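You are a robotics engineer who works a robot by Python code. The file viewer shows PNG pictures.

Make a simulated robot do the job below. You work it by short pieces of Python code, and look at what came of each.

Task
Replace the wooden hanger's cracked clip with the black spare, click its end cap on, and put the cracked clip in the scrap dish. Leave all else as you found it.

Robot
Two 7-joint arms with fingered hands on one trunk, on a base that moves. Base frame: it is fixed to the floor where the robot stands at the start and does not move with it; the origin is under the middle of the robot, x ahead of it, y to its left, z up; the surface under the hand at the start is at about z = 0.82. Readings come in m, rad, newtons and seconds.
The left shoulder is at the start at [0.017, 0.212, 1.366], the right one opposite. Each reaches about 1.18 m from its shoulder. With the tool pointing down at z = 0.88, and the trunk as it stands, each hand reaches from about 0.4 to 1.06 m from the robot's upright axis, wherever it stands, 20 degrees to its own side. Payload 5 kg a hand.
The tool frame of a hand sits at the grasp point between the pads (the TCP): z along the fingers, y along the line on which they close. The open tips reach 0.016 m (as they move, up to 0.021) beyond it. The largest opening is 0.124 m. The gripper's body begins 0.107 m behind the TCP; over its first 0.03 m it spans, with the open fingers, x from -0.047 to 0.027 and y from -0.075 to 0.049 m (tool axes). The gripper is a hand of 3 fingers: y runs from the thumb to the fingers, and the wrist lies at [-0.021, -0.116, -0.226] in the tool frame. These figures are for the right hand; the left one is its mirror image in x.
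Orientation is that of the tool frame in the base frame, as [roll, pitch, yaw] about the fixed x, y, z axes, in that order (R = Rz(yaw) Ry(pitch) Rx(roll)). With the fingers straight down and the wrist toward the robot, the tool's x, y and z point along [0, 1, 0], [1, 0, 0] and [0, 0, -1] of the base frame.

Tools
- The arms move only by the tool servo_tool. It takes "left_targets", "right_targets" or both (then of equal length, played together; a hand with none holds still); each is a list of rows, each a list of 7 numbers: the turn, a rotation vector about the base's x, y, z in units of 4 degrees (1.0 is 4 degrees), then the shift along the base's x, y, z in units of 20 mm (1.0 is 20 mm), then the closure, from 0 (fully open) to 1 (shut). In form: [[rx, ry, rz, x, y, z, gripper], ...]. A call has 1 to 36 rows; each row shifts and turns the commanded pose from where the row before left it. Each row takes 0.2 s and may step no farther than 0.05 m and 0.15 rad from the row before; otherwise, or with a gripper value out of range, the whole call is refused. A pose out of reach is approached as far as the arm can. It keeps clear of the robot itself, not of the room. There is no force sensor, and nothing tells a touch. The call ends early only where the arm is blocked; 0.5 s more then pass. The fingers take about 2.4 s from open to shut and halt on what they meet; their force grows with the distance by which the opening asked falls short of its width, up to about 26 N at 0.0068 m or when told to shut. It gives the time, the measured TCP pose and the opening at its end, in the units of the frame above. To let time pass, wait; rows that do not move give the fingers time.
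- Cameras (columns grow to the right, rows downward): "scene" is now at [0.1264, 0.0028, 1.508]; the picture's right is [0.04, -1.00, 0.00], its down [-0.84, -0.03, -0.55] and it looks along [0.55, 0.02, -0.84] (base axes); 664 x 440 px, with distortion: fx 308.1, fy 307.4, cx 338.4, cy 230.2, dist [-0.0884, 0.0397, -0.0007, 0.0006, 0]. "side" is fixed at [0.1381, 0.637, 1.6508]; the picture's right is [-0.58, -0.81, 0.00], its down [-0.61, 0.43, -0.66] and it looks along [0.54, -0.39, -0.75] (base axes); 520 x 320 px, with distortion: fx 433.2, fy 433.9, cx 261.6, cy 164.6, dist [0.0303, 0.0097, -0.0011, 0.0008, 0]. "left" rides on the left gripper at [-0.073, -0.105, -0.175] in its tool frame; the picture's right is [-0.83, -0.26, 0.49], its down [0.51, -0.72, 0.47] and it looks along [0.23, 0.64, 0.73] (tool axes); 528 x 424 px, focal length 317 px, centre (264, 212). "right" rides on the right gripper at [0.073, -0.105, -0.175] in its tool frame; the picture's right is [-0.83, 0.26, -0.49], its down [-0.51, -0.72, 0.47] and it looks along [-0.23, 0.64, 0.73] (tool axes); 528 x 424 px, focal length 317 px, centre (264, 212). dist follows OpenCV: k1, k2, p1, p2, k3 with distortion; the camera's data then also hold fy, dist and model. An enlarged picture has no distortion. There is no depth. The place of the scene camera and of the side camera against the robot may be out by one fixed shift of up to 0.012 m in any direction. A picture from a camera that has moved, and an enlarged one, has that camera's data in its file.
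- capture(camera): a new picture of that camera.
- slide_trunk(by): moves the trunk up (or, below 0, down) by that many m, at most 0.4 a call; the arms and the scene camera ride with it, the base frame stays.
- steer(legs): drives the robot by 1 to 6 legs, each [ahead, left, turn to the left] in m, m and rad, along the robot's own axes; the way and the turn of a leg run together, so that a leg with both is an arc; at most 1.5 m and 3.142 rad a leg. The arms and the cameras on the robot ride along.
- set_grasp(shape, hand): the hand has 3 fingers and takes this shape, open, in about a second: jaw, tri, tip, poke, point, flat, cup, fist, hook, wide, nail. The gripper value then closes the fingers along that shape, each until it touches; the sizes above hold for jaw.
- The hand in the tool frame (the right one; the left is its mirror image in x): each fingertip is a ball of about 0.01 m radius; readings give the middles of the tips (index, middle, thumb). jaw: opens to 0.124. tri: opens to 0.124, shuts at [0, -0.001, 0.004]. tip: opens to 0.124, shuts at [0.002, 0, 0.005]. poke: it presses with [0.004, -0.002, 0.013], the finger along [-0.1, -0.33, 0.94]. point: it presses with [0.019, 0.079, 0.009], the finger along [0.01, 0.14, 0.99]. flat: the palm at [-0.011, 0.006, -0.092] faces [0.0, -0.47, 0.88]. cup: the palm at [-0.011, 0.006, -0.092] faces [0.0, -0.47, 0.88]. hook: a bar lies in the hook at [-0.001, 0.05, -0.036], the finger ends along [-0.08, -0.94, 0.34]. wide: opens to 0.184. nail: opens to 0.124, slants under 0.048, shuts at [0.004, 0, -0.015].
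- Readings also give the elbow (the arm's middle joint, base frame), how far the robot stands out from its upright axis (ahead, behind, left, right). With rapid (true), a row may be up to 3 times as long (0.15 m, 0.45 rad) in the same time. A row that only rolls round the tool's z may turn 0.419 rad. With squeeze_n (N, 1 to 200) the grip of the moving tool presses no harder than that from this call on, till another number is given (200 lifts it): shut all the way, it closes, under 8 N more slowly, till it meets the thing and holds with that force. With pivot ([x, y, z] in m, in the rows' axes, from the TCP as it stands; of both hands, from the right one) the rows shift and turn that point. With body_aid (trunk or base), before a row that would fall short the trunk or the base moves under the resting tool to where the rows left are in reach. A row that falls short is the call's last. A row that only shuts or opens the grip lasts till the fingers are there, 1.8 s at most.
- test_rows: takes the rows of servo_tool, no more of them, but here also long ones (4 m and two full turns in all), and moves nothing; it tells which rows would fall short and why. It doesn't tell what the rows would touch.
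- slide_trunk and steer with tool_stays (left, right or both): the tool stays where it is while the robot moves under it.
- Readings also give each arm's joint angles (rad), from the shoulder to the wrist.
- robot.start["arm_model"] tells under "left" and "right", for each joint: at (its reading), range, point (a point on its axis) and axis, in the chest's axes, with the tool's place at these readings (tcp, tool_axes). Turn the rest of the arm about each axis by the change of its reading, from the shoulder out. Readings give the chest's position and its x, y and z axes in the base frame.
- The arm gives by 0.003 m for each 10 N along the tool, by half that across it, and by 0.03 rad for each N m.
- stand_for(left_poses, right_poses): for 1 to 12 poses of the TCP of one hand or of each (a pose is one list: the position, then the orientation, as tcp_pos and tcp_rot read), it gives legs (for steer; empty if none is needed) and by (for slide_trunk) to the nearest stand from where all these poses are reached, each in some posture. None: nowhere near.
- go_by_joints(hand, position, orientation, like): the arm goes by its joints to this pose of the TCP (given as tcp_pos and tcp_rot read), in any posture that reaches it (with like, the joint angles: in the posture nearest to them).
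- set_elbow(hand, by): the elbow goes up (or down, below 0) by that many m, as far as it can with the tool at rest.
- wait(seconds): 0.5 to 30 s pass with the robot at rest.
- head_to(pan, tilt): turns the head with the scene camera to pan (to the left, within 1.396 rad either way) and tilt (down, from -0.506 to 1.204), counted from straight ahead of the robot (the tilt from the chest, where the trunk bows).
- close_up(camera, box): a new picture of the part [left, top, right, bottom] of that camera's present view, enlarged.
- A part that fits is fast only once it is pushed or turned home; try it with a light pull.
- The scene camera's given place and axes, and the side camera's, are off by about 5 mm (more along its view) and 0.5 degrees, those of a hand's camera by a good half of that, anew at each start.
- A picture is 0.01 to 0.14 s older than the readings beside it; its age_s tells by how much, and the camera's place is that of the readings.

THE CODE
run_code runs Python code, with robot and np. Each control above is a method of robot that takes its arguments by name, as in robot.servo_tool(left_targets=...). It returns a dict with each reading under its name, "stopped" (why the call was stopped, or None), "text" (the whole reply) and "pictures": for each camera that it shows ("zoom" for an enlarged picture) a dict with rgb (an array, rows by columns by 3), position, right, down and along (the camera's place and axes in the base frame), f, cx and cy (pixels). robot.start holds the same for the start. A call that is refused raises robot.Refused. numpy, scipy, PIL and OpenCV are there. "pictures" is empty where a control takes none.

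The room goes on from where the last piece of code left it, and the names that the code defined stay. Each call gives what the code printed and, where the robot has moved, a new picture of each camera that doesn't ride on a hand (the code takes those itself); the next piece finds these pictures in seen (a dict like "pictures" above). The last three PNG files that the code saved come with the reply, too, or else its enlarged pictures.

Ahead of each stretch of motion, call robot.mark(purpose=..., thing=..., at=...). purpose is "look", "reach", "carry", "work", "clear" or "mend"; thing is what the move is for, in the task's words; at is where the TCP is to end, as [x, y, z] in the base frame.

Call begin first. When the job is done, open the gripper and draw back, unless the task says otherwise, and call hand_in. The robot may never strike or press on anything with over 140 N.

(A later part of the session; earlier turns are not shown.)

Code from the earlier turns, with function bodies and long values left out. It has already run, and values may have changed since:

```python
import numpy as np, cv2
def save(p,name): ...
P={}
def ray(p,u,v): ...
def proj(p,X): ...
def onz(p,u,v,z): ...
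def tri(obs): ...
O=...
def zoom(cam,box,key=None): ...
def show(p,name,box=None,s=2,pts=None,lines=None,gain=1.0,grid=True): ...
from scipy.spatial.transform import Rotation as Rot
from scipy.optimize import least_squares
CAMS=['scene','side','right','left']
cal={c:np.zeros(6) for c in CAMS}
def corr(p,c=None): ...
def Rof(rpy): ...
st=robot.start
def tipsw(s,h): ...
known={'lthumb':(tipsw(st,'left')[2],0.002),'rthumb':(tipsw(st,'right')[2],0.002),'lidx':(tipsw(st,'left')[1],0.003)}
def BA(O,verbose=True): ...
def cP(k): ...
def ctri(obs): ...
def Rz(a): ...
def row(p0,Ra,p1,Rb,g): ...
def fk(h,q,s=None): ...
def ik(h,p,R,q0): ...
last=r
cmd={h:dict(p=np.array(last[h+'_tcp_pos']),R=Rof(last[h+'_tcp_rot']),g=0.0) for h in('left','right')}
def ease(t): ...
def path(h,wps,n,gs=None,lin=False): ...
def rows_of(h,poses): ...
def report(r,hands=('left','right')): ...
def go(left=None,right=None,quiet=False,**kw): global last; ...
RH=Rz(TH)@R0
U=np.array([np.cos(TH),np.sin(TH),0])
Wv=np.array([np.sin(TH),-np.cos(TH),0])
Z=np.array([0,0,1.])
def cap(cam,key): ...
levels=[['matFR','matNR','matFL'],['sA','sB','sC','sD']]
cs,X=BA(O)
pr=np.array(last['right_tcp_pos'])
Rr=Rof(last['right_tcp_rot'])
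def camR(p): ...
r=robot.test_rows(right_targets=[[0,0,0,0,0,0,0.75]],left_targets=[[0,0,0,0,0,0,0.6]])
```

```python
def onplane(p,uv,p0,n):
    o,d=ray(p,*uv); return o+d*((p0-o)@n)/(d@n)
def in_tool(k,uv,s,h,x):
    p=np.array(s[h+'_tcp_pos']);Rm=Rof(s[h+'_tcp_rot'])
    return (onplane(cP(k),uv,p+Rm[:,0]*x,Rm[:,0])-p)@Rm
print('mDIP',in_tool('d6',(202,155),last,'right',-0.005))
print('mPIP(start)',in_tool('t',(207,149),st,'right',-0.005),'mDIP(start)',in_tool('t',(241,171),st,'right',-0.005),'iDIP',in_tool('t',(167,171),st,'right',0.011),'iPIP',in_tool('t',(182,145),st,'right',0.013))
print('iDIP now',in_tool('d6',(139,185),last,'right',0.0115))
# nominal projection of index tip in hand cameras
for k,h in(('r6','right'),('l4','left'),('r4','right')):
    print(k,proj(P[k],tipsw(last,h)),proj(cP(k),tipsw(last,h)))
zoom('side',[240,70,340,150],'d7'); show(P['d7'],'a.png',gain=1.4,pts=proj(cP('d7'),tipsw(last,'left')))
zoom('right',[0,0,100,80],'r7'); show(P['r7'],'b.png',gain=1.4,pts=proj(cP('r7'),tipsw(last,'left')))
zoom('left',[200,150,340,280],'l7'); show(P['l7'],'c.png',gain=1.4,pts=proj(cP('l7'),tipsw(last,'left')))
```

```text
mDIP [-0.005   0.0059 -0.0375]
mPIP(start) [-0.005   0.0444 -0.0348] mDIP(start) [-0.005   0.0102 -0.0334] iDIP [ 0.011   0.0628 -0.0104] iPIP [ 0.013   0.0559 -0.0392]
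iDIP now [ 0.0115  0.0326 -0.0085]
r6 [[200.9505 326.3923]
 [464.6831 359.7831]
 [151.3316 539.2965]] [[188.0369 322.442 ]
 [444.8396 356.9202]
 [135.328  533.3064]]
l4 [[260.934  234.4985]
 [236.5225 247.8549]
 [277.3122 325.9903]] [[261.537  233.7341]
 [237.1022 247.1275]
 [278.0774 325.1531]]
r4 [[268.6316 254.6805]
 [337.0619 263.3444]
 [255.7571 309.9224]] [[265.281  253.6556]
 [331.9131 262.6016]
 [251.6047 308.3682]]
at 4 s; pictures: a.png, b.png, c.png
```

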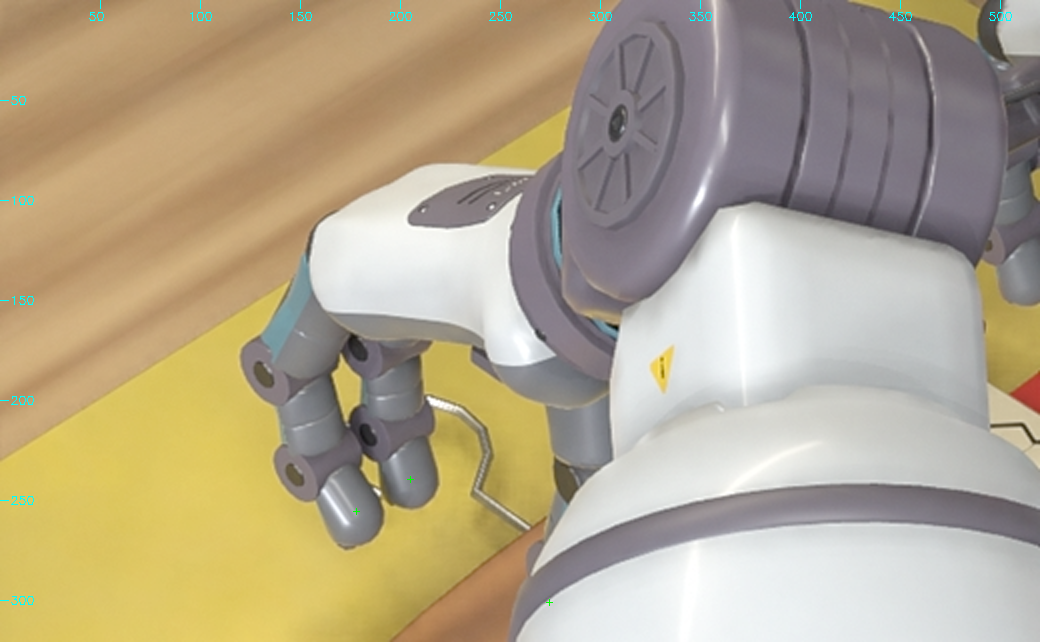

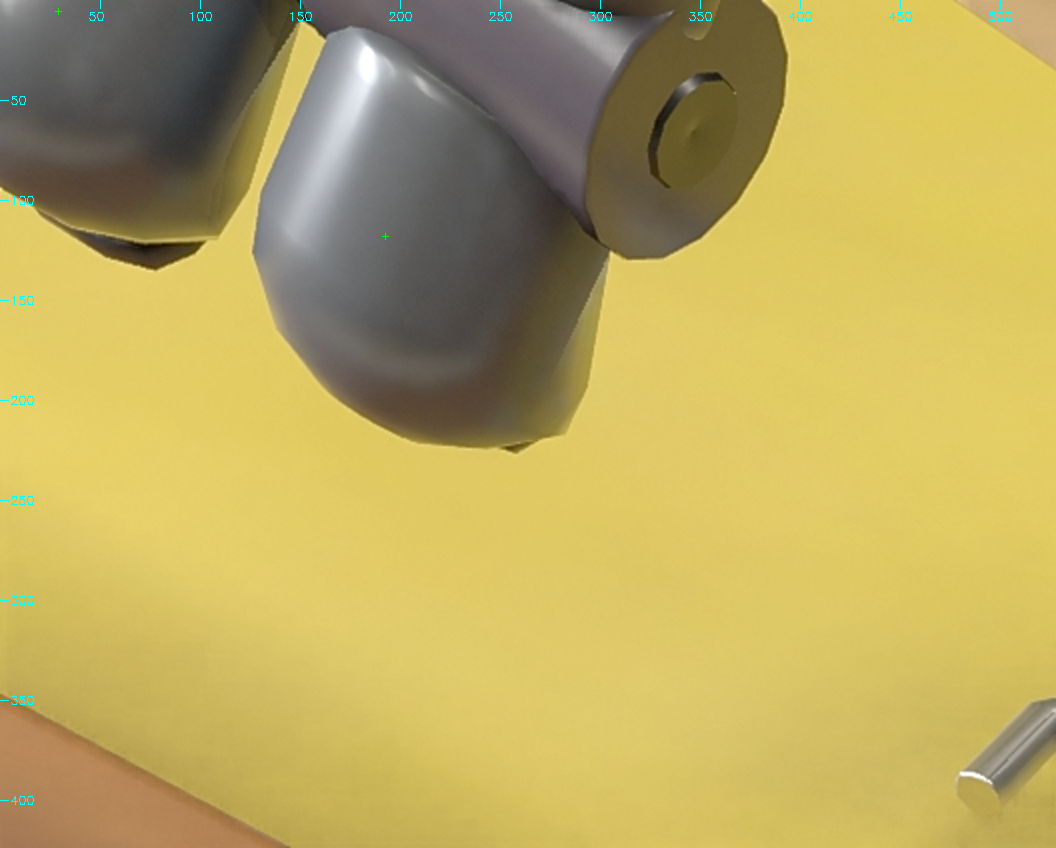

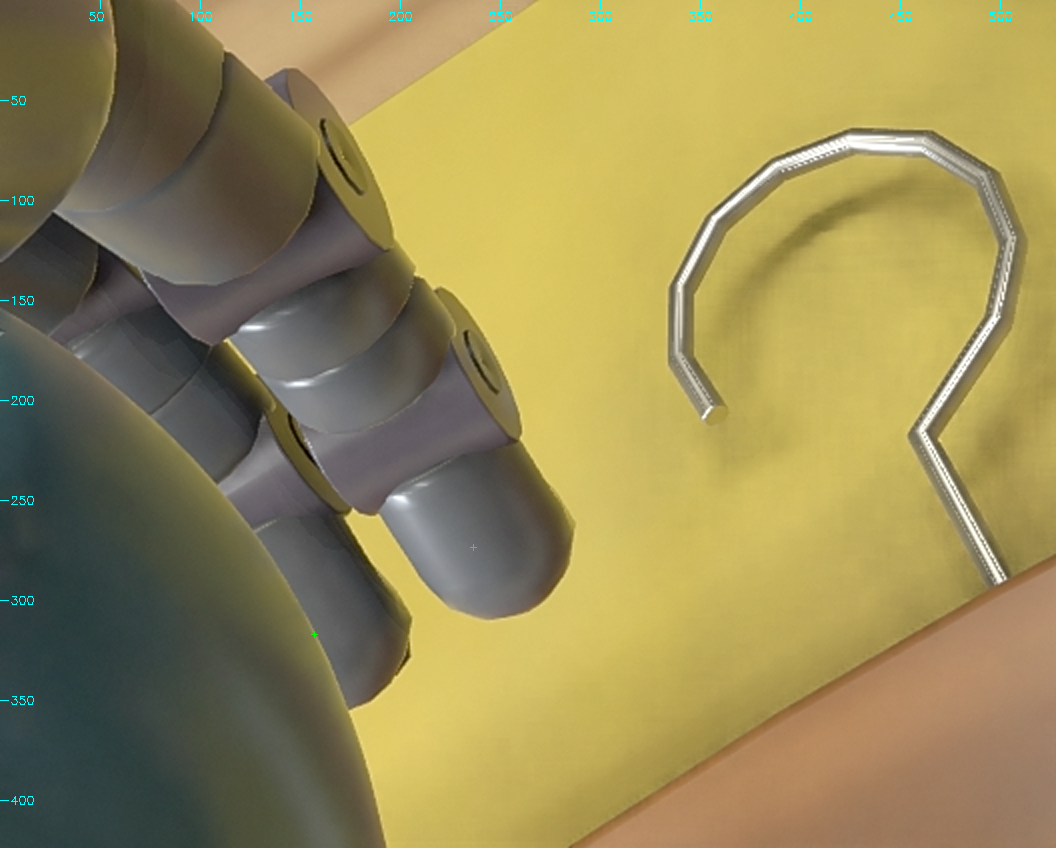

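```python
STN={}
def add_station(name,h,s,pic):
    pf,Rf,_=fk(h,s[h+'_joint angles'],s)
    STN[name]=dict(h=h,pr=np.array(s[h+'_tcp_pos']),Rr=Rof(s[h+'_tcp_rot']),pf=pf,Rf=Rf,pc=np.array(pic['position']),Rc=camR(pic),tips=np.array(s[h+'_fingertips']),d=np.zeros(6),cmd=dict(cmd[h]))
add_station('R0','right',st,P['r0']);add_station('L0','left',st,P['l0']);add_station('R1','right',last,P['r4']);add_station('L1','left',last,P['l4'])
for k in ['r0','r1','r2','r3','rw']: P[k]['stn']='R0'
for k in ['r4','r5','r6','r7']: P[k]['stn']='R1'
P['l0']['stn']='L0';P['l4']['stn']='L1';P['l7']['stn']='L1'
MN={}
def setup_mounts():
    for h in('right','left'):
        ss=[s for s in STN.values() if s['h']==h]
        if h not in MN:
            MN[h]=(np.mean([(s['pc']-s['pr'])@s['Rr'] for s in ss],0),Rot.from_matrix([s['Rr'].T@s['Rc'] for s in ss]).mean().as_matrix())
        for s in ss:
            Rm=Rot.from_matrix([s['Rr'],s['Rf'],s['Rc']@MN[h][1].T]).mean().as_matrix()
            s['R0']=Rm; s['p0']=(s['pr']+(s['pf']+FKB[h])+s['pc']-Rm@MN[h][0])/3
FKB={h:np.mean([s['pr']-s['pf'] for s in STN.values() if s['h']==h],0) for h in('right','left')}
setup_mounts()
def rv2m(v): return cv2.Rodrigues(np.asarray(v,float))[0]
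def toolpose(name,d=None):
    s=STN[name]; d=s['d'] if d is None else d
    return s['p0']+d[:3],rv2m(d[3:])@s['R0']
def camof(p,c=None,d=None):
    c=cal[p['cam']] if c is None else c
    if p['cam'] in('scene','side'): return corr(p,c)
    pt,Rt=toolpose(p['stn'],d); m,Rm=MN[p['cam']]
    q=dict(p); q['position']=pt+Rt@(m+Rm@c[:3]); q['right'],q['down'],q['along']=(Rt@Rm@rv2m(c[3:])).T
    return q
def cP(k): return camof(P[k])
for n in ['iDIP','tIP','tMCP','itip']: O.pop(n,None)
known.pop('itip',None)
O['hooktip'].update(l7=(356,205),r7=(489,396));O['hookbend'].update(l7=(461,217))
O['hooktip'].pop('r4');O['hooktip'].pop('l4');O['hookbend'].pop('l4')
# fingertip sightings: (picture, station, tip index, pixel)
FT=[('r6','R1',0,(202,322)),('d6','R1',0,(161,203)),('l7','L1',0,(241,266)),('d7','L1',0,(204,239)),('d7','L1',1,(176,257)),('r7','L1',0,(213,137))]
def BA2(O,verbose=True):
    names=list(O); sn=list(STN); X0=[]
    for n in names:
        if n in known: X0.append(known[n][0])
        elif len(O[n])>1: X0.append(ctri(O[n])[0])
        else: k,uv=list(O[n].items())[0]; X0.append(onz(P[k],*uv,0.825))
    keys={k for n in names for k in O[n]}|{f[0] for f in FT}; o=24+6*len(sn)
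    def res(x,ret=False):
        cs={c:x[6*i:6*i+6] for i,c in enumerate(CAMS)}; ds={s:x[24+6*i:30+6*i] for i,s in enumerate(sn)}; X=dict(zip(names,x[o:].reshape(-1,3)))
        Q={k:camof(P[k],cs[P[k]['cam']],ds.get(P[k].get('stn'))) for k in keys}
        r=[];det={}
        for n in names:
            for k,uv in O[n].items():
                e=proj(Q[k],X[n])-uv; det[n,k]=e
                r+=list(e/(0.8+0.0002*Q[k]['f']/np.linalg.norm(X[n]-Q[k]['position'])))
            if n in known: r+=list((X[n]-known[n][0])/known[n][1])
        for k,s,i,uv in FT:
            pt,Rt=toolpose(s,ds[s]); Y=pt+Rt@STN[s]['tips'][i]; e=proj(Q[k],Y)-uv; sc=Q[k]['f']/np.linalg.norm(Y-Q[k]['position']); det[k,s,i]=1000*e/sc
            r+=list(e/(1+0.0007*sc))
        for c in CAMS:
            sp,sr=(0.008,0.006) if c in('scene','side') else (0.002,0.0035)
            r+=list(cs[c][:3]/sp)+list(cs[c][3:]/sr)
        for s in sn: r+=list(ds[s][:3]/0.0006)+list(ds[s][3:]/0.0015)
        for L in levels:
            zs=np.array([X[n][2] for n in L if n in X]); r+=list((zs-zs.mean())/0.0003)
        return (cs,ds,X,det) if ret else np.array(r)
    s=least_squares(res,np.r_[np.ravel([cal[c] for c in CAMS]),np.ravel([STN[s]['d'] for s in sn]),np.ravel(X0)],loss='soft_l1',x_scale=0.001,max_nfev=25)
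    cs,ds,X,det=res(s.x,True)
    cal.update(cs)
    for k in sn: STN[k]['d']=ds[k]
    if verbose:
        for c in CAMS: print(c,cs[c])
        for k in sn: print(k,ds[k],toolpose(k)[0])
        for n in names: print(n,X[n],{k:np.round(det[n,k],1).tolist() for k in O[n]})
        for f in FT: print(f[:3],det[f[:3]])
    return X
X=BA2(O); print(MN)
```

```text
scene [-0.002   0.0024  0.0105 -0.0057 -0.0001  0.0011]
side [ 0.0075  0.0028  0.0036 -0.0023 -0.002  -0.0003]
right [ 0.0002  0.0003 -0.0035 -0.0018 -0.002  -0.0006]
left [-0.0012  0.0019 -0.0002 -0.0014 -0.001  -0.0006]
R0 [-0.0003  0.0002 -0.0002  0.0003  0.0006  0.0001] [ 0.6215 -0.2716  0.9802]
L0 [ 0. -0.  0. -0. -0.  0.] [0.7973 0.2321 0.9925]
R1 [ 0.0004 -0.0004  0.0006 -0.0001 -0.0002  0.    ] [ 0.697  -0.0882  0.8885]
L1 [ 0.      0.0001 -0.0001 -0.      0.      0.0001] [0.7242 0.1463 0.8902]
A [ 0.7138 -0.0384  0.8498] {'s1': [-0.4, 0.5], 'd1': [0.7, 2.1], 'r1': [0.3, -1.2], 'r5': [0.6, 0.1]}
B [ 0.7177 -0.0658  0.8496] {'s1': [0.4, 0.3], 'd1': [-0.2, 0.3], 'r1': [0.2, -0.9], 'r5': [-0.2, 0.6]}
C [ 0.6785 -0.0435  0.8486] {'s1': [-0.2, 0.8], 'd1': [0.3, -0.2], 'r1': [-0.0, 0.0], 'r5': [0.2, -0.6]}
D [ 0.6817 -0.0707  0.8497] {'s1': [-1.2, -1.1], 'd1': [-0.3, -1.8], 'r1': [0.5, 0.6], 'r5': [-1.2, 1.0]}
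E [ 0.6472 -0.0756  0.8414] {'s1': [0.8, -0.9], 'd1': [-0.5, 0.7], 'r1': [0.4, -1.0], 'r5': [-0.8, 1.6]}
F [ 0.643  -0.0479  0.8417] {'s1': [-0.6, -0.0], 'd1': [1.8, 0.7], 'r5': [0.4, -0.7]}
capFR [ 0.7078 -0.0969  0.8476] {'s1': [-0.1, -0.0], 'd1': [-0.1, 0.2], 'r1': [-0.3, 0.2], 'r5': [0.6, -0.1]}
capNR [ 0.6851 -0.1002  0.8475] {'s1': [0.2, 0.1], 'd1': [0.2, 0.4], 'r1': [0.1, -0.4]}
capNRb [ 0.6849 -0.1004  0.8306] {'s1': [-0.4, -0.3], 'd1': [-0.5, 0.1], 'r1': [-0.4, 0.6], 'r5': [1.0, 0.2]}
sA [ 0.8802 -0.1356  0.8488] {'s1': [0.2, -0.5], 'd2': [0.3, 0.7], 'r2': [0.0, -0.2]}
sB [ 0.873  -0.1617  0.8487] {'s1': [0.1, 0.2], 'd2': [0.2, -0.5], 'r2': [-0.2, -0.3]}
sC [ 0.8458 -0.1257  0.8487] {'s1': [1.2, 0.0], 'd2': [-0.4, -0.9], 'r2': [-1.0, 0.2]}
sD [ 0.8382 -0.1521  0.8489] {'s1': [-0.5, 1.5], 'd2': [-0.9, -0.5], 'r2': [0.4, 0.6]}
sE [ 0.8041 -0.142   0.8418] {'s1': [-0.5, 0.3], 'd2': [0.6, 1.1], 'r2': [0.9, -0.9]}
sF [ 0.812  -0.1159  0.841 ] {'s1': [-0.1, -0.1], 'd2': [0.3, 0.6], 'r2': [0.3, -0.3]}
woodFR [ 0.7495 -0.0853  0.8509] {'s1': [-0.8, -0.7], 'd1': [-0.3, -1.6], 'r1': [-0.3, 2.1]}
woodNR [ 0.7341 -0.0871  0.8504] {'s1': [-0.3, -0.2], 'd1': [-0.2, -0.7], 'r1': [-0.2, 0.8]}
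matFR [ 0.9563 -0.2232  0.8246] {'sw': [-0.2, -0.3], 'rw': [0.1, 0.5], 'dw': [-0.2, 0.2]}
matNR [ 0.602  -0.2733  0.8245] {'sw': [0.2, -0.5], 'rw': [-0.3, 0.4], 'dw': [-0.4, -0.2]}
matFL [0.8792 0.3308 0.8245] {'sw': [0.0, 0.0]}
tabFR [ 1.1793 -0.277   0.8174] {'sw': [0.2, -0.2], 'rw': [-0.4, 0.1]}
hooktip [0.7964 0.1261 0.838 ] {'s2': [0.5, -0.0], 'l0': [0.0, -0.0], 'l7': [-0.5, 0.9], 'r7': [0.4, -0.1]}
hookbend [0.7785 0.0992 0.8388] {'s2': [-0.3, 0.4], 'l0': [0.0, -0.1], 'r4': [-0.5, -0.1], 'l7': [0.4, -0.8]}
lthumb [0.7233 0.2325 0.9891] {'sw': [0.2, -0.5]}
rthumb [ 0.5489 -0.2715  0.9772] {'dw': [-0.1, -0.3]}
lidx [0.8693 0.2484 0.9889] {'dw': [0.2, 0.2]}
capFL [ 0.7044 -0.0699  0.8472] {'r1': [-0.2, 0.4], 'r5': [0.3, -0.4]}
capNL [ 0.6807 -0.0731  0.8484] {'r1': [-0.3, 0.5], 'r5': [0.5, -0.5]}
capFm [ 0.7066 -0.0877  0.8473] {'r1': [-0.1, -0.3], 'r5': [-0.2, -0.4], 's1': [1.1, 0.6]}
capNm [ 0.6837 -0.0909  0.8473] {'r1': [-0.2, -0.0], 'r5': [-0.6, -0.4], 's1': [2.0, -0.0]}
capNmb [ 0.6835 -0.0911  0.8304] {'r1': [-0.1, -0.1], 'r5': [0.6, -0.1], 's1': [-0.3, 0.5]}
crk1 [ 0.7042 -0.053   0.8506] {'r1': [-0.1, 0.1], 'r5': [0.1, -0.1]}
crk2 [ 0.6799 -0.0578  0.8507] {'r1': [0.1, -0.1], 'r5': [-0.1, 0.2]}
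('r6', 'R1', 0) [-0.5755  0.155 ]
('d6', 'R1', 0) [-0.0073  0.2034]
('l7', 'L1', 0) [-0.0854  0.2949]
('d7', 'L1', 0) [-0.1527 -0.4268]
('d7', 'L1', 1) [ 0.26   -1.3527]
('r7', 'L1', 0) [-0.4393  0.1449]
{'right': (array([ 0.0734, -0.1038, -0.1759]), array([[-0.8296, -0.5082, -0.2312],
       [ 0.2633, -0.7213,  0.6406],
       [-0.4923,  0.4705,  0.7322]])), 'left': (array([-0.0732, -0.1061, -0.1756]), array([[-0.8295,  0.5085,  0.231 ],
       [-0.2634, -0.7209,  0.641 ],
       [ 0.4925,  0.4709,  0.7319]]))}
at 4 s; pictures: none, as the robot has not moved
```

```python
for n,o in dict(dFL=dict(s1=(370,218),r3=(220,44),dw=(329,83)),dFR=dict(s1=(553,217),r3=(395,135),dw=(364,63)),dNR=dict(s1=(592,390),r3=(312,333),dw=(412,92))).items(): print(n,ctri(o))
for uv in [(207,50),(150,130),(84,226)]: print('dish left outer rim',onz(cP('r3'),*uv,0.851))
for uv in [(361,232),(372,310),(384,385)]: print('dish left outer',onz(cP('s1'),*uv,0.826))
# wood bottom edge on the mat
for k,uv in [('r5',(160,3)),('r5',(365,120)),('r1',(420,183)),('r1',(300,130)),('r4',(0,131)),('l4',(528,212)),('l4',(310,322))]:
    Y=onz(cP(k),*uv,0.8255); print(k,Y,(Y-np.array([0.69645,-0.09855,0]))@U)
E0=np.array([0.69645,-0.09855,0.839])
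def Raxis(a,ang): return rv2m(np.array(a)*np.radians(ang))
def capR(phi,psi=0): return Raxis(Wv,psi)@Raxis(U,phi)@RH
print(capR(45)[:,2],capR(0,10)[:,2])
def fingers(op_i=0,op_t=0):
    return {'index':([(0.002,0.0215+op_i,0.005),(0.002,0.033+op_i*.8,-0.0088),(0.003,0.045,-0.037)],0.0095),
    'thumb':([(0,-0.0215-op_t,0.0036),(-0.001,-0.0333-op_t*.8,-0.0173),(0.002,-0.046,-0.059)],0.0108),
    'middle':([(-0.0126,-0.0046,-0.0566),(-0.014,0.006,-0.0375),(-0.015,0.041,-0.036),(-0.015,0.045,-0.08)],0.011)}
def boxd(Y,lo,hi,r=0.0):
    lo=np.array(lo)+r;hi=np.array(hi)-r
    return np.linalg.norm(np.maximum(np.maximum(lo-Y,Y-hi),0),axis=1)-r
def clear(p,Rm,F):
    out={}
    for n,(pts,r) in F.items():
        pts=np.array(pts);Y=np.concatenate([np.linspace(a,b,15) for a,b in zip(pts[:-1],pts[1:])])@Rm.T+p
        H=(Y-E0)@np.array([U,Wv,Z]).T
        out[n]=[round(1000*float(v),1) for v in(boxd(H,(0.038,-0.3,-0.015),(0.056,-0.0057,0.0122),0.002).min()-r,boxd(Y,(0.612,-0.24,0.82),(0.728,-0.1375,0.852),0.003).min()-r,Y[:,2].min()-r-0.8245)]
    return out
for phi,psi,a in [(0,0,.012),(30,0,.007),(40,0,.007),(45,0,.007),(45,0,.006),(50,0,.007),(40,4,.007),(45,4,.007),(35,4,.006)]:
    Rm=capR(phi,psi); p=E0-a*Wv+0.0005*Z-Rm@np.array([0.001,0,0.0043])
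    print(phi,psi,a,clear(p,Rm,fingers()),'open',clear(p,Rm,fingers(0.002,0.004))['index'])
```

```text
dFL (array([ 0.7228, -0.1394,  0.8519]), [1.3, 1.1, 0.6])
dFR (array([ 0.7281, -0.235 ,  0.8503]), [1.1, 0.5, 0.7])
dNR (array([ 0.6173, -0.2405,  0.8526]), [1.3, 0.5, 1.0])
dish left outer rim [ 0.7155 -0.136   0.851 ]
dish left outer rim [ 0.6652 -0.1388  0.851 ]
dish left outer rim [ 0.6163 -0.1423  0.851 ]
dish left outer [ 0.7375 -0.1409  0.826 ]
dish left outer [ 0.684 -0.143  0.826]
dish left outer [ 0.6357 -0.1456  0.826 ]
r5 [ 0.7279 -0.0249  0.8255] 0.04086281584667106
r5 [ 0.7348 -0.084   0.8255] 0.039897211715331136
r1 [ 0.7361 -0.0855  0.8255] 0.041068168233826564
r1 [ 0.7324 -0.0585  0.8255] 0.0408995304908119
r4 [0.7054 0.128  0.8255] 0.038871678764754586
l4 [ 0.7273 -0.0225  0.8255] 0.04064607964247745
l4 [0.7044 0.144  0.8255] 0.039940872135736064
[-0.0935  0.7009 -0.7071] [ 0.1721  0.023  -0.9848]
0 0 0.012 {'index': [-3.7, 45.2, 4.8], 'thumb': [48.7, 34.8, 4.9], 'middle': [19.8, 37.2, 44.3]} open [-5.1, 45.4, 4.8]
30 0 0.007 {'index': [-1.8, 33.2, 5.4], 'thumb': [48.7, 18.4, 4.3], 'middle': [25.7, 11.1, 30.9]} open [-2.9, 33.5, 5.4]
40 0 0.007 {'index': [-0.6, 28.6, 5.6], 'thumb': [48.7, 12.9, 4.1], 'middle': [27.4, 3.4, 24.6]} open [-1.6, 28.8, 5.6]
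45 0 0.007 {'index': [0.1, 26.1, 5.7], 'thumb': [48.7, 9.8, 4.0], 'middle': [28.2, -0.3, 21.2]} open [-1.0, 26.3, 5.7]
45 0 0.006 {'index': [0.9, 25.3, 5.7], 'thumb': [48.8, 9.1, 4.0], 'middle': [29.2, -1.0, 21.2]} open [-0.2, 25.5, 5.7]
50 0 0.007 {'index': [0.7, 23.5, 5.8], 'thumb': [48.7, 6.5, 3.9], 'middle': [29.0, -4.0, 17.6]} open [-0.5, 23.7, 5.8]
40 4 0.007 {'index': [0.3, 29.0, 7.1], 'thumb': [48.7, 11.0, 2.6], 'middle': [28.2, 3.5, 26.7]} open [-0.9, 29.2, 7.2]
45 4 0.007 {'index': [0.7, 26.5, 7.2], 'thumb': [48.7, 7.8, 2.5], 'middle': [28.8, -0.2, 23.3]} open [-0.5, 26.7, 7.4]
35 4 0.006 {'index': [0.5, 30.5, 7.0], 'thumb': [48.7, 13.3, 2.7], 'middle': [28.5, 6.7, 30.0]} open [-0.6, 30.7, 7.1]
at 4 s; pictures: none, as the robot has not moved
```

```python
p=zoom('left',[230,220,400,420],'l8'); p['stn']='L1'
q=cP('l8')
def HF(u,w,z): return np.array([E0[0],E0[1],0])+u*U+w*Wv+z*Z
L=[]
for u,z in [(0.0395,0.851),(0.0395,0.8245),(0.0095,0.845),(-0.0095,0.845),(0.076,0.851)]:
    L.append((proj(q,HF(u,-0.28,z)),proj(q,HF(u,-0.12,z))))
show(p,'a.png',lines=L,gain=1.3)
for uv in [(256,296),(275,283),(300,267),(342,241)]:
    Y=onz(cP('l4'),*uv,0.8505); print(Y,(Y-E0)@U,(Y-E0)@Wv)
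for uv in [(125,246),(150,241),(175,236.5),(200,233),(225,230),(250,228)]:
    Y=onz(cP('sw'),*uv,0.8505); print('s',Y,(Y-E0)@U,(Y-E0)@Wv)
print('left tcp',(toolpose('L1')[0]-E0)@np.array([U,Wv,Z]).T)
print('tIP left',in_tool('l4',(285,325),last,'left',-0.0095))
```

```text
[0.7293 0.1747 0.8505] 0.0687380204367754 -0.2664873510899611
[0.7339 0.1562 0.8505] 0.07077950050305616 -0.24756764955589594
[0.7388 0.1328 0.8505] 0.07254423856635635 -0.22367912805975965
[0.746  0.0954 0.8505] 0.07471750211964255 -0.18565375527771769
s [0.7169 0.2241 0.8505] 0.06294259498698705 -0.31715175067217866
s [0.7248 0.1989 0.8505] 0.06745474633501364 -0.291076843187557
s [0.7321 0.1733 0.8505] 0.071288856865895 -0.2647768629001007
s [0.738  0.1474 0.8505] 0.07371055638336224 -0.23830107822530308
s [0.7432 0.1213 0.8505] 0.07542343036401704 -0.2116900222135136
s [0.747  0.0949 0.8505] 0.07569430988240017 -0.18501905758510886
left tcp [ 0.0599 -0.239   0.0512]
tIP left [-0.0095 -0.0446 -0.0153]
at 4 s; pictures: a.png
```

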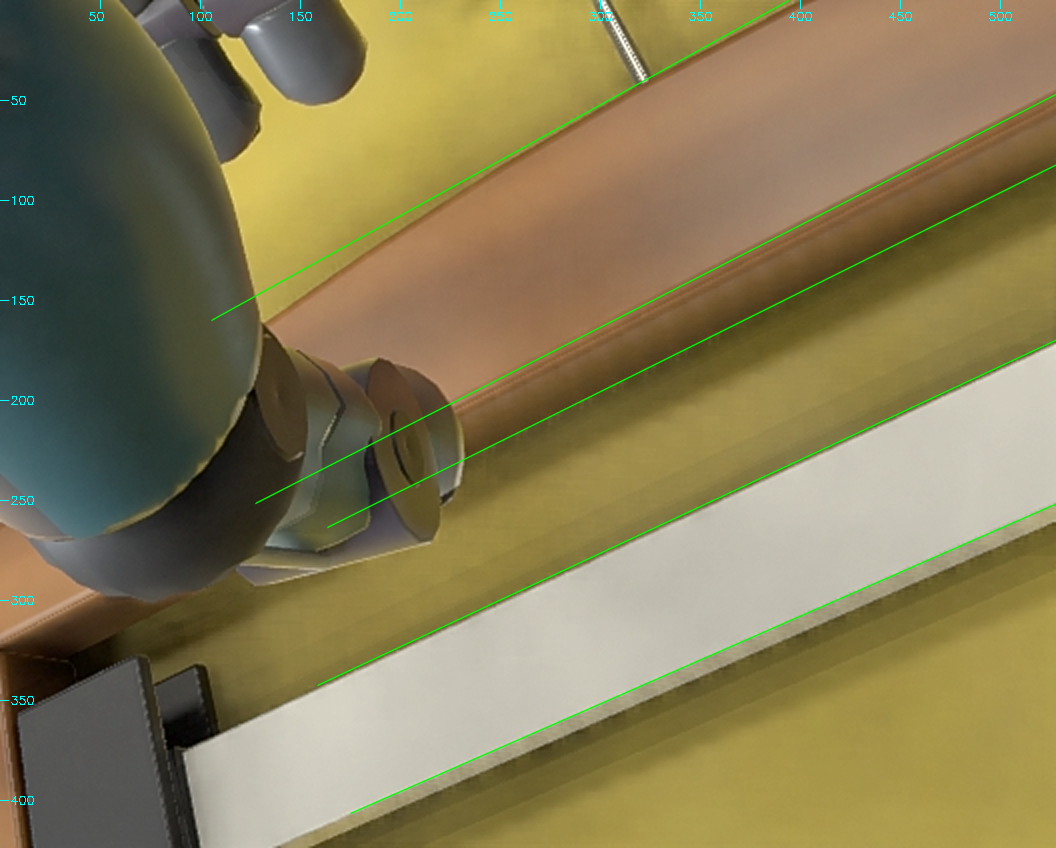

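```python
q=ik('right',E0+np.array([0,0,0.01]),capR(45),np.array(last['right_joint angles'])); print(q,fk('right',q)[2][[3,5]])
offL=cmd['left']['p']-toolpose('L1')[0]; offR=cmd['right']['p']-toolpose('R1')[0]; print(offL,offR)
pL=HF(0.056,-0.235,0.8445)+offL
pLa=pL+np.array([0,0,0.022])
lp=path('left',[(pLa,RH,0.68),(pL,RH,0.68)],8,gs=[0.68]*8)
lp+= [(pL,RH,1.0)]
rp=path('right',[(HF(0.0,0.0,0.885),capR(42),0.75)],9)
robot.mark(purpose='reach',thing='wooden hanger',at=pL.tolist())
r=go(left=lp,right=rp)
print(r['stands out'])
def station(name,h,key):
    p=cap(h,key); p['stn']=name; add_station(name,h,last,p); setup_mounts(); return p
show(station('R2','right','r9'),'a.png'); show(station('L2','left','l9'),'b.png')
```

```text
[ 0.4305  0.1232  0.0265  1.5734  0.8858 -1.2193  0.076 ] [[ 0.1689 -0.271   0.9156]
 [ 0.6047 -0.2869  0.9933]]
[-0.0007 -0.0013 -0.0002] [ 0.0013 -0.0001  0.0015]
t 6.1 stopped None
left pos [0.7205 0.1403 0.8448] err mm [ 0.3 -0.2  0.5] rot err deg [-0.12  0.02 -0.25] w 0.0361 elbow [0.2362, 0.376, 0.9715]
   tips tool [[-0.0078, 0.0282, 0.0045], [0.0151, 0.025, 0.0039], [0.0003, -0.0298, 0.0045]]  world [[0.7495, 0.1362, 0.8403], [0.7434, 0.1585, 0.8409], [0.6909, 0.1368, 0.8403]]
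right pos [ 0.6948 -0.099   0.8855] err mm [-1.7 -0.5  0.5] rot err deg [-0.01  0.02 -0.06] w 0.0317 elbow [0.1753, -0.3215, 0.9275]
   tips tool [[0.0022, 0.0243, 0.0053], [-0.0126, -0.0046, -0.0566], [0.0002, -0.0271, 0.0029]]  world [[0.7182, -0.0907, 0.883], [0.6965, -0.1464, 0.9191], [0.6677, -0.1005, 0.8835]]
[0.793, 0.26, 0.464, 0.41]
at 6 s; pictures: scene, side, a.png, b.png
```

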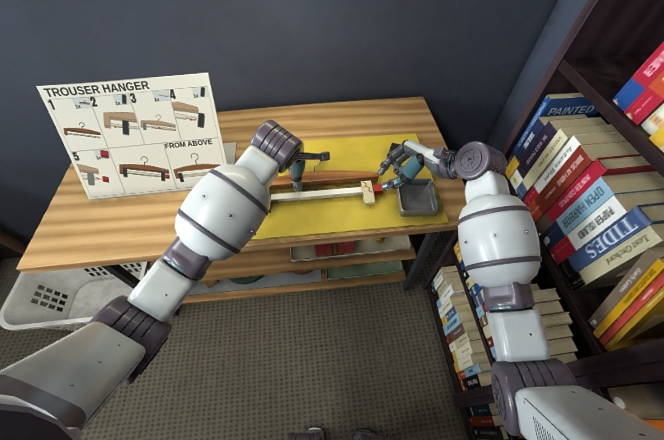

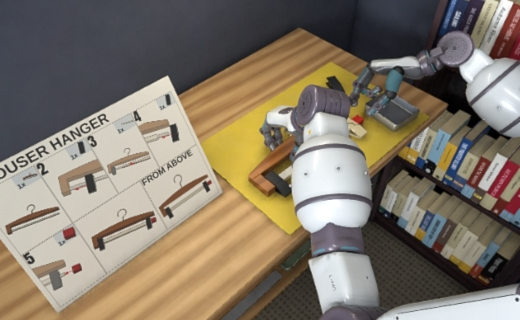

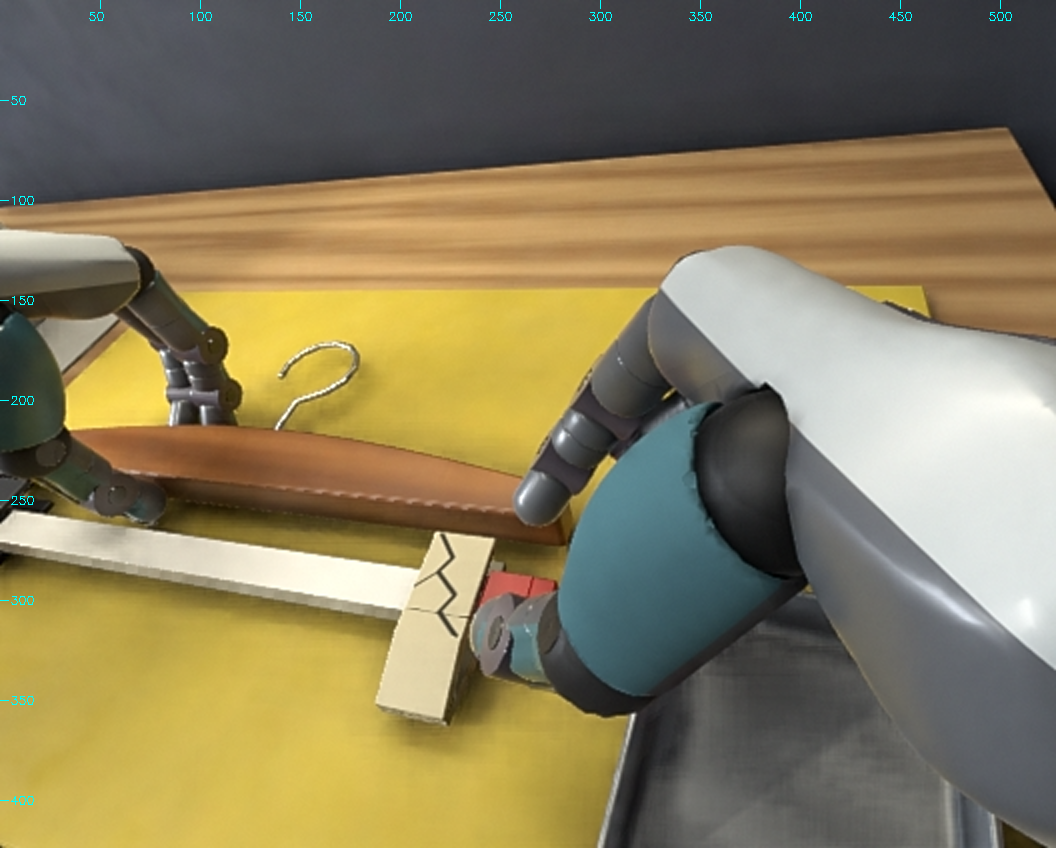

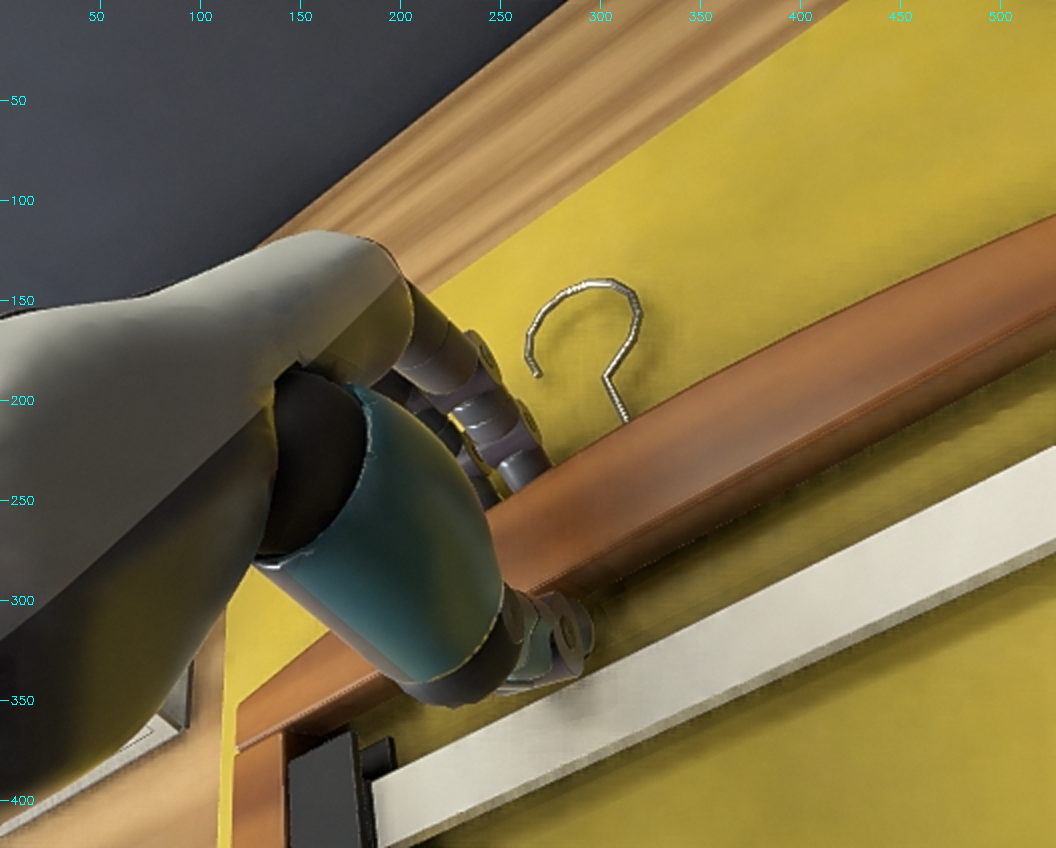

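```python
def hz(cam,box,key,stn):
    p=zoom(cam,box,key); p['stn']=stn; return p
p=hz('right',[180,225,320,370],'r10','R2'); q=cP('r10')
show(p,'a.png',pts=[proj(q,X[n]) for n in ['A','B','C','D','E','F','capFR','capFL','capFm','crk1','crk2']]+list(proj(q,tipsw(last,'right'))))
p=hz('right',[410,45,520,165],'r11','R2'); q=cP('r11'); show(p,'b.png',pts=[proj(q,X[n]) for n in ['matFR','tabFR']])
p=zoom('scene',[325,145,435,218],'s10'); q=cP('s10'); show(p,'c.png',pts=[proj(q,X[n]) for n in ['A','B','C','D','E','F','capFR','capFL','capFm','crk1','crk2','woodFR']]+list(proj(q,tipsw(last,'right'))))
```

```text
at 6 s; pictures: a.png, b.png, c.png
```

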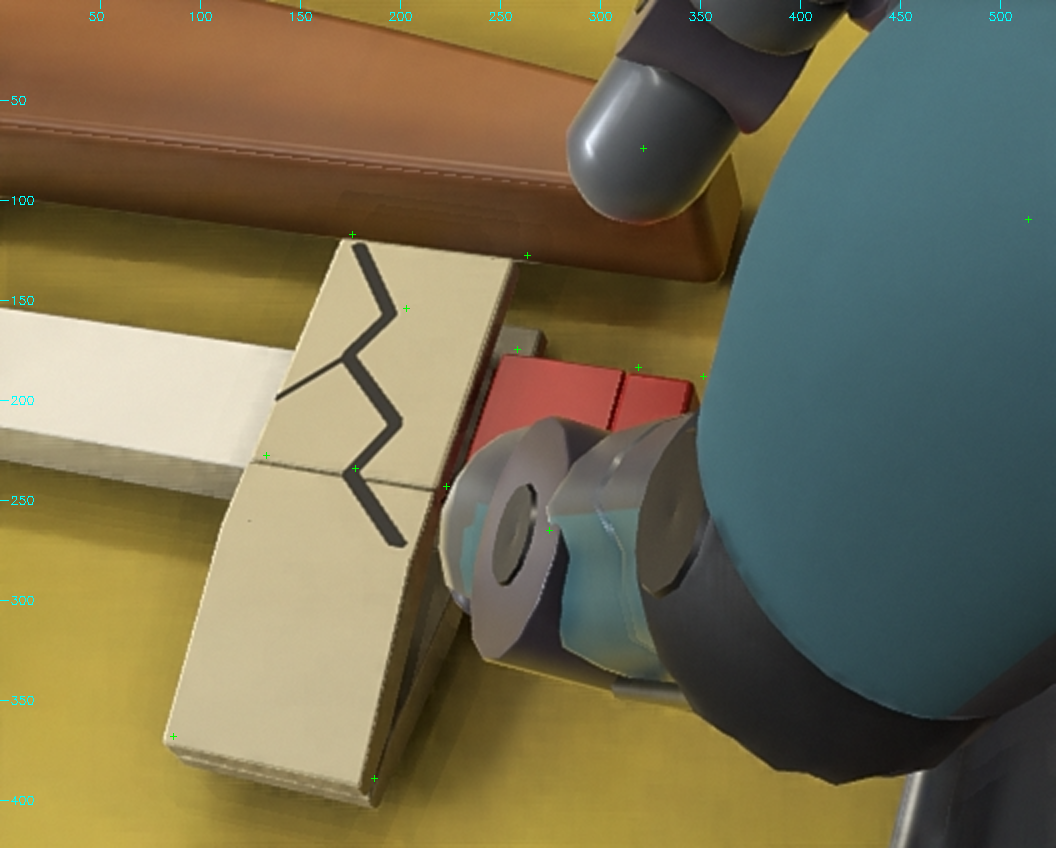

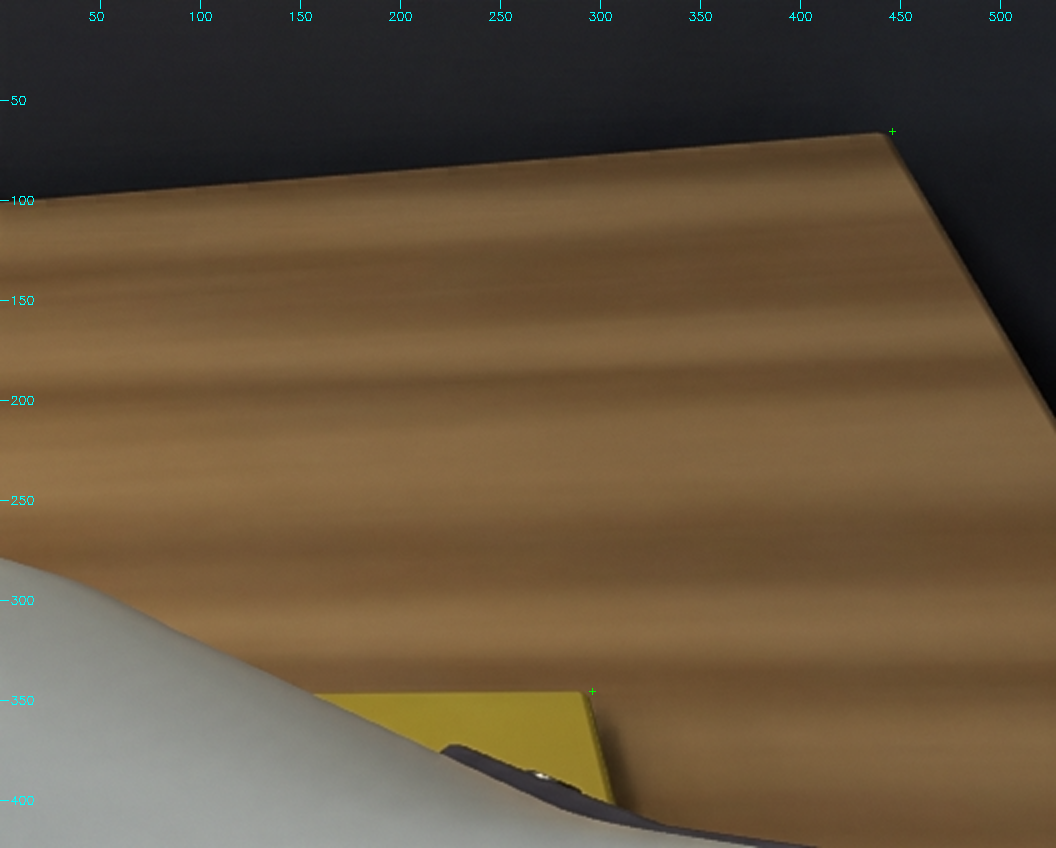

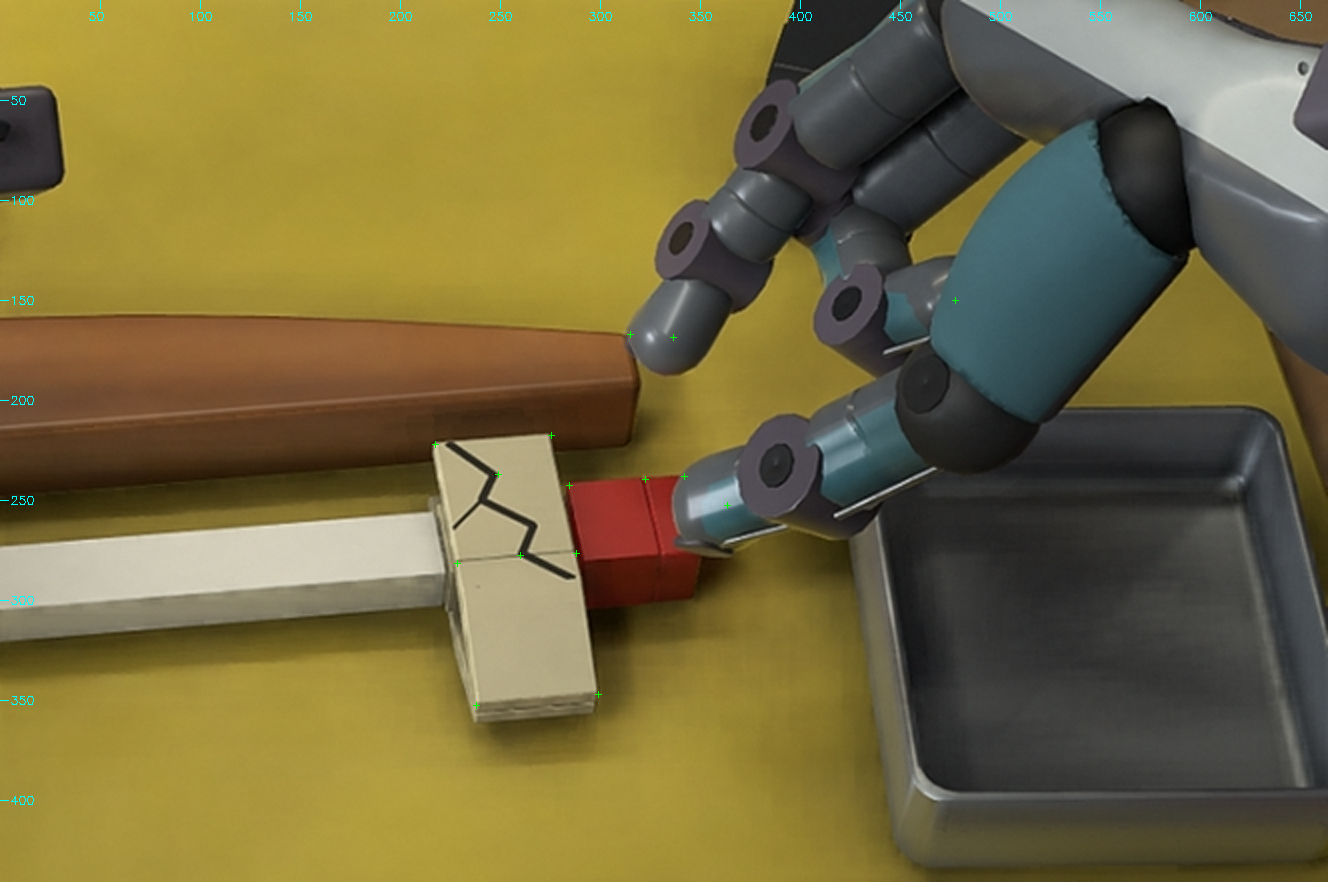

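```python
for n,uv in dict(A=(170,119),B=(257.5,129.5),C=(125.5,230.5),D=(217.5,245),E=(180,392),F=(82,370),capFR=(345,190),capFL=(252,177),capFm=(313,186),crk1=(198,156),crk2=(171,236)).items(): O[n]['r10']=uv
O['matFR']['r11']=(292,345.5);O['tabFR']['r11']=(442,66)
O['hooktip']['r9']=(140,188.5);O['hookbend']['r9']=(147,201)
O['hooktip']['l9']=(269.5,188);O['hookbend']['l9']=(303,188)
FT+=[('r10','R2',0,(321,74)),('s10','R2',0,(335,168))]
X=BA2(O)
```

```text
scene [-0.0024  0.0029  0.0115 -0.0049  0.0006  0.0002]
side [ 0.0073  0.0035  0.004  -0.0017 -0.0014 -0.001 ]
right [ 0.0004  0.0003 -0.0037 -0.0014 -0.0015 -0.0012]
left [-0.0016  0.0017 -0.002  -0.0018 -0.0002 -0.0005]
R0 [-0.0005  0.0006 -0.0001  0.0004  0.0007  0.0002] [ 0.6213 -0.2712  0.9802]
L0 [-0.0001 -0.0001 -0.     -0.0001  0.0001 -0.0001] [0.7971 0.232  0.9925]
R1 [ 0.0001 -0.0003  0.0004 -0.0002 -0.0001  0.0004] [ 0.6968 -0.0881  0.8883]
L1 [-0.0003 -0.     -0.0002 -0.      0.0002  0.    ] [0.7238 0.1462 0.8901]
R2 [ 0.0008 -0.0005 -0.0002 -0.0002  0.0001 -0.0005] [ 0.6958 -0.0991  0.885 ]
L2 [ 0.0004  0.0004  0.0005 -0.     -0.0002  0.0002] [0.7209 0.1409 0.8441]
A [ 0.7132 -0.0384  0.8504] {'s1': [-0.5, 0.5], 'd1': [0.9, 2.0], 'r1': [0.2, -1.2], 'r5': [0.6, 0.0], 'r10': [0.3, -0.1]}
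B [ 0.7173 -0.0658  0.8502] {'s1': [0.4, 0.3], 'd1': [-0.1, 0.3], 'r1': [0.2, -0.9], 'r5': [-0.2, 0.6], 'r10': [0.0, -0.1]}
C [ 0.678  -0.0435  0.8493] {'s1': [-0.2, 0.8], 'd1': [0.6, -0.3], 'r1': [-0.4, 0.1], 'r5': [-0.0, -0.4], 'r10': [0.7, -0.5]}
D [ 0.6813 -0.0707  0.8502] {'s1': [-1.3, -1.1], 'd1': [-0.4, -1.8], 'r1': [0.9, 0.6], 'r5': [-1.2, 0.9], 'r10': [-0.4, 0.3]}
E [ 0.6469 -0.0755  0.8421] {'s1': [0.7, -1.0], 'd1': [-0.5, 0.5], 'r1': [0.2, -1.2], 'r5': [-1.0, 1.8], 'r10': [0.3, 0.0]}
F [ 0.643  -0.048   0.8417] {'s1': [-0.5, 0.1], 'd1': [1.3, 0.9], 'r5': [1.1, -1.4], 'r10': [-0.3, 0.5]}
capFR [ 0.7073 -0.0968  0.8483] {'s1': [-0.2, -0.0], 'd1': [-0.1, 0.1], 'r1': [-0.5, 0.1], 'r5': [0.6, -0.1], 'r10': [0.4, 0.1]}
capNR [ 0.6847 -0.1001  0.8481] {'s1': [0.2, 0.2], 'd1': [0.2, 0.3], 'r1': [0.1, -0.4]}
capNRb [ 0.6845 -0.1003  0.8313] {'s1': [-0.4, -0.3], 'd1': [-0.6, 0.0], 'r1': [-0.4, 0.5], 'r5': [1.0, 0.2]}
sA [ 0.8795 -0.1354  0.8495] {'s1': [0.1, -0.6], 'd2': [0.3, 0.7], 'r2': [0.0, -0.2]}
sB [ 0.8723 -0.1615  0.8495] {'s1': [0.1, 0.2], 'd2': [0.2, -0.5], 'r2': [-0.2, -0.2]}
sC [ 0.8452 -0.1255  0.8495] {'s1': [1.1, -0.0], 'd2': [-0.4, -0.9], 'r2': [-1.0, 0.2]}
sD [ 0.8376 -0.1519  0.8496] {'s1': [-0.5, 1.4], 'd2': [-0.9, -0.5], 'r2': [0.4, 0.6]}
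sE [ 0.8035 -0.1419  0.8425] {'s1': [-0.5, 0.3], 'd2': [0.6, 1.1], 'r2': [0.9, -0.9]}
sF [ 0.8115 -0.1158  0.8417] {'s1': [-0.2, -0.1], 'd2': [0.3, 0.5], 'r2': [0.3, -0.3]}
woodFR [ 0.749  -0.0852  0.8515] {'s1': [-0.9, -0.7], 'd1': [-0.2, -1.6], 'r1': [-0.3, 2.1]}
woodNR [ 0.7336 -0.0871  0.851 ] {'s1': [-0.4, -0.2], 'd1': [-0.2, -0.8], 'r1': [-0.2, 0.8]}
matFR [ 0.9557 -0.223   0.8256] {'sw': [-0.1, -0.4], 'rw': [0.3, 0.4], 'dw': [-0.2, 0.1], 'r11': [-0.1, 0.1]}
matNR [ 0.6017 -0.273   0.8255] {'sw': [0.3, -0.5], 'rw': [-0.3, 0.4], 'dw': [-0.5, -0.3]}
matFL [0.8776 0.3297 0.8256] {'sw': [0.0, -0.0]}
tabFR [ 1.1785 -0.2766  0.8183] {'sw': [0.2, -0.2], 'rw': [-0.3, 0.1], 'r11': [0.0, -0.0]}
hooktip [0.7952 0.1256 0.8389] {'s2': [0.6, 0.1], 'l0': [0.1, -0.0], 'l7': [-0.0, 1.3], 'r7': [-0.0, -0.1], 'r9': [0.8, -0.1], 'l9': [-1.0, -1.2]}
hookbend [0.7769 0.0986 0.8402] {'s2': [-0.1, 0.3], 'l0': [0.2, 0.1], 'r4': [-0.8, -0.3], 'l7': [0.5, -0.5], 'r9': [0.8, -0.2], 'l9': [-0.6, 0.1]}
lthumb [0.7231 0.2323 0.9888] {'sw': [0.2, -0.5]}
rthumb [ 0.5488 -0.2716  0.9774] {'dw': [-0.1, -0.2]}
lidx [0.8691 0.2482 0.9887] {'dw': [0.2, 0.2]}
capFL [ 0.7038 -0.0699  0.8479] {'r1': [-0.5, 0.4], 'r5': [0.3, -0.2], 'r10': [0.3, -0.4]}
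capNL [ 0.6803 -0.0731  0.849 ] {'r1': [-0.3, 0.4], 'r5': [0.4, -0.5]}
capFm [ 0.7061 -0.0877  0.848 ] {'r1': [-0.3, -0.3], 'r5': [-0.2, -0.2], 's1': [1.1, 0.6], 'r10': [0.2, -0.2]}
capNm [ 0.6833 -0.0908  0.8479] {'r1': [-0.2, -0.1], 'r5': [-0.6, -0.4], 's1': [2.0, -0.0]}
capNmb [ 0.6831 -0.091   0.8311] {'r1': [-0.1, -0.1], 'r5': [0.6, -0.0], 's1': [-0.4, 0.5]}
crk1 [ 0.7038 -0.053   0.851 ] {'r1': [0.4, 0.3], 'r5': [-0.0, -0.2], 'r10': [-0.7, -0.0]}
crk2 [ 0.6795 -0.0578  0.8513] {'r1': [0.1, -0.2], 'r5': [-0.2, 0.1], 'r10': [-0.0, 0.1]}
('r6', 'R1', 0) [-0.8709  0.2671]
('d6', 'R1', 0) [-0.265   0.7035]
('l7', 'L1', 0) [0.1325 0.2722]
('d7', 'L1', 0) [-0.2691 -0.2341]
('d7', 'L1', 1) [ 0.1346 -1.1765]
('r7', 'L1', 0) [-0.2545  0.3612]
('r10', 'R2', 0) [-0.5393  0.0377]
('s10', 'R2', 0) [ 0.5812 -0.3166]
at 6 s; pictures: none, as the robot has not moved
```

```python
E0=np.array([0.696,-0.0985,0.8397]); ZM=0.8255
SH=0.032
offR=cmd['right']['p']-toolpose('R2')[0]; print(offR)
RC=capR(45); PIN=np.array([0.001,0,0.0043])
E1=E0-SH*Wv
pg=E1-0.0065*Wv+0.0003*Z-RC@PIN
ppre=pg-0.016*RC[:,2]-0.0005*U
pL0=cmd['left']['p'].copy()
robot.mark(purpose='reach',thing='end cap (the left hand slides the hanger clear of the dish)',at=ppre.tolist())
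lp=path('left',[(pL0-SH*Wv,RH,1.0)],6)
rp=path('right',[(ppre+offR,RC,0.75)],8)
r=go(left=lp,right=rp)
station('R3','right','r12'); station('L3','left','l12')
NM=['A','B','C','D','E','F','capFR','capFL','capFm','capNm','capNR','capNRb','crk1','crk2','woodFR']
p=hz('right',[190,205,310,345],'r13','R3'); q=cP('r13')
show(p,'a.png',pts=[proj(q,X[n]-SH*Wv) for n in NM]+list(proj(q,tipsw(last,'right'))))
p=zoom('scene',[315,150,425,223],'s13'); q=cP('s13'); show(p,'b.png',pts=[proj(q,X[n]-SH*Wv) for n in NM]+list(proj(q,tipsw(last,'right'))))
```

```text
[ 0.0007  0.0005 -0.    ]
t 8.1 stopped None
left pos [0.7157 0.1714 0.8447] err mm [-0.3 -0.8  0.4] rot err deg [-0.27 -0.13 -0.14] w 0.0308 elbow [0.2207, 0.393, 0.9726]
   tips tool [[-0.0087, 0.0267, 0.0049], [0.0163, 0.0239, 0.0038], [-0.0012, -0.0265, 0.003]]  world [[0.7433, 0.1662, 0.8399], [0.7373, 0.1906, 0.8409], [0.6896, 0.1668, 0.8417]]
right pos [ 0.693  -0.0753  0.8533] err mm [-0.1 -0.5 -0.3] rot err deg [ 0.04 -0.06  0.25] w 0.0317 elbow [0.167, -0.3113, 0.9237]
   tips tool [[0.0022, 0.0243, 0.0053], [-0.0126, -0.0046, -0.0566], [0.0002, -0.0271, 0.0029]]  world [[0.7163, -0.0667, 0.8511], [0.6951, -0.1244, 0.8844], [0.6659, -0.0768, 0.8514]]
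at 8 s; pictures: scene, side, a.png, b.png
```

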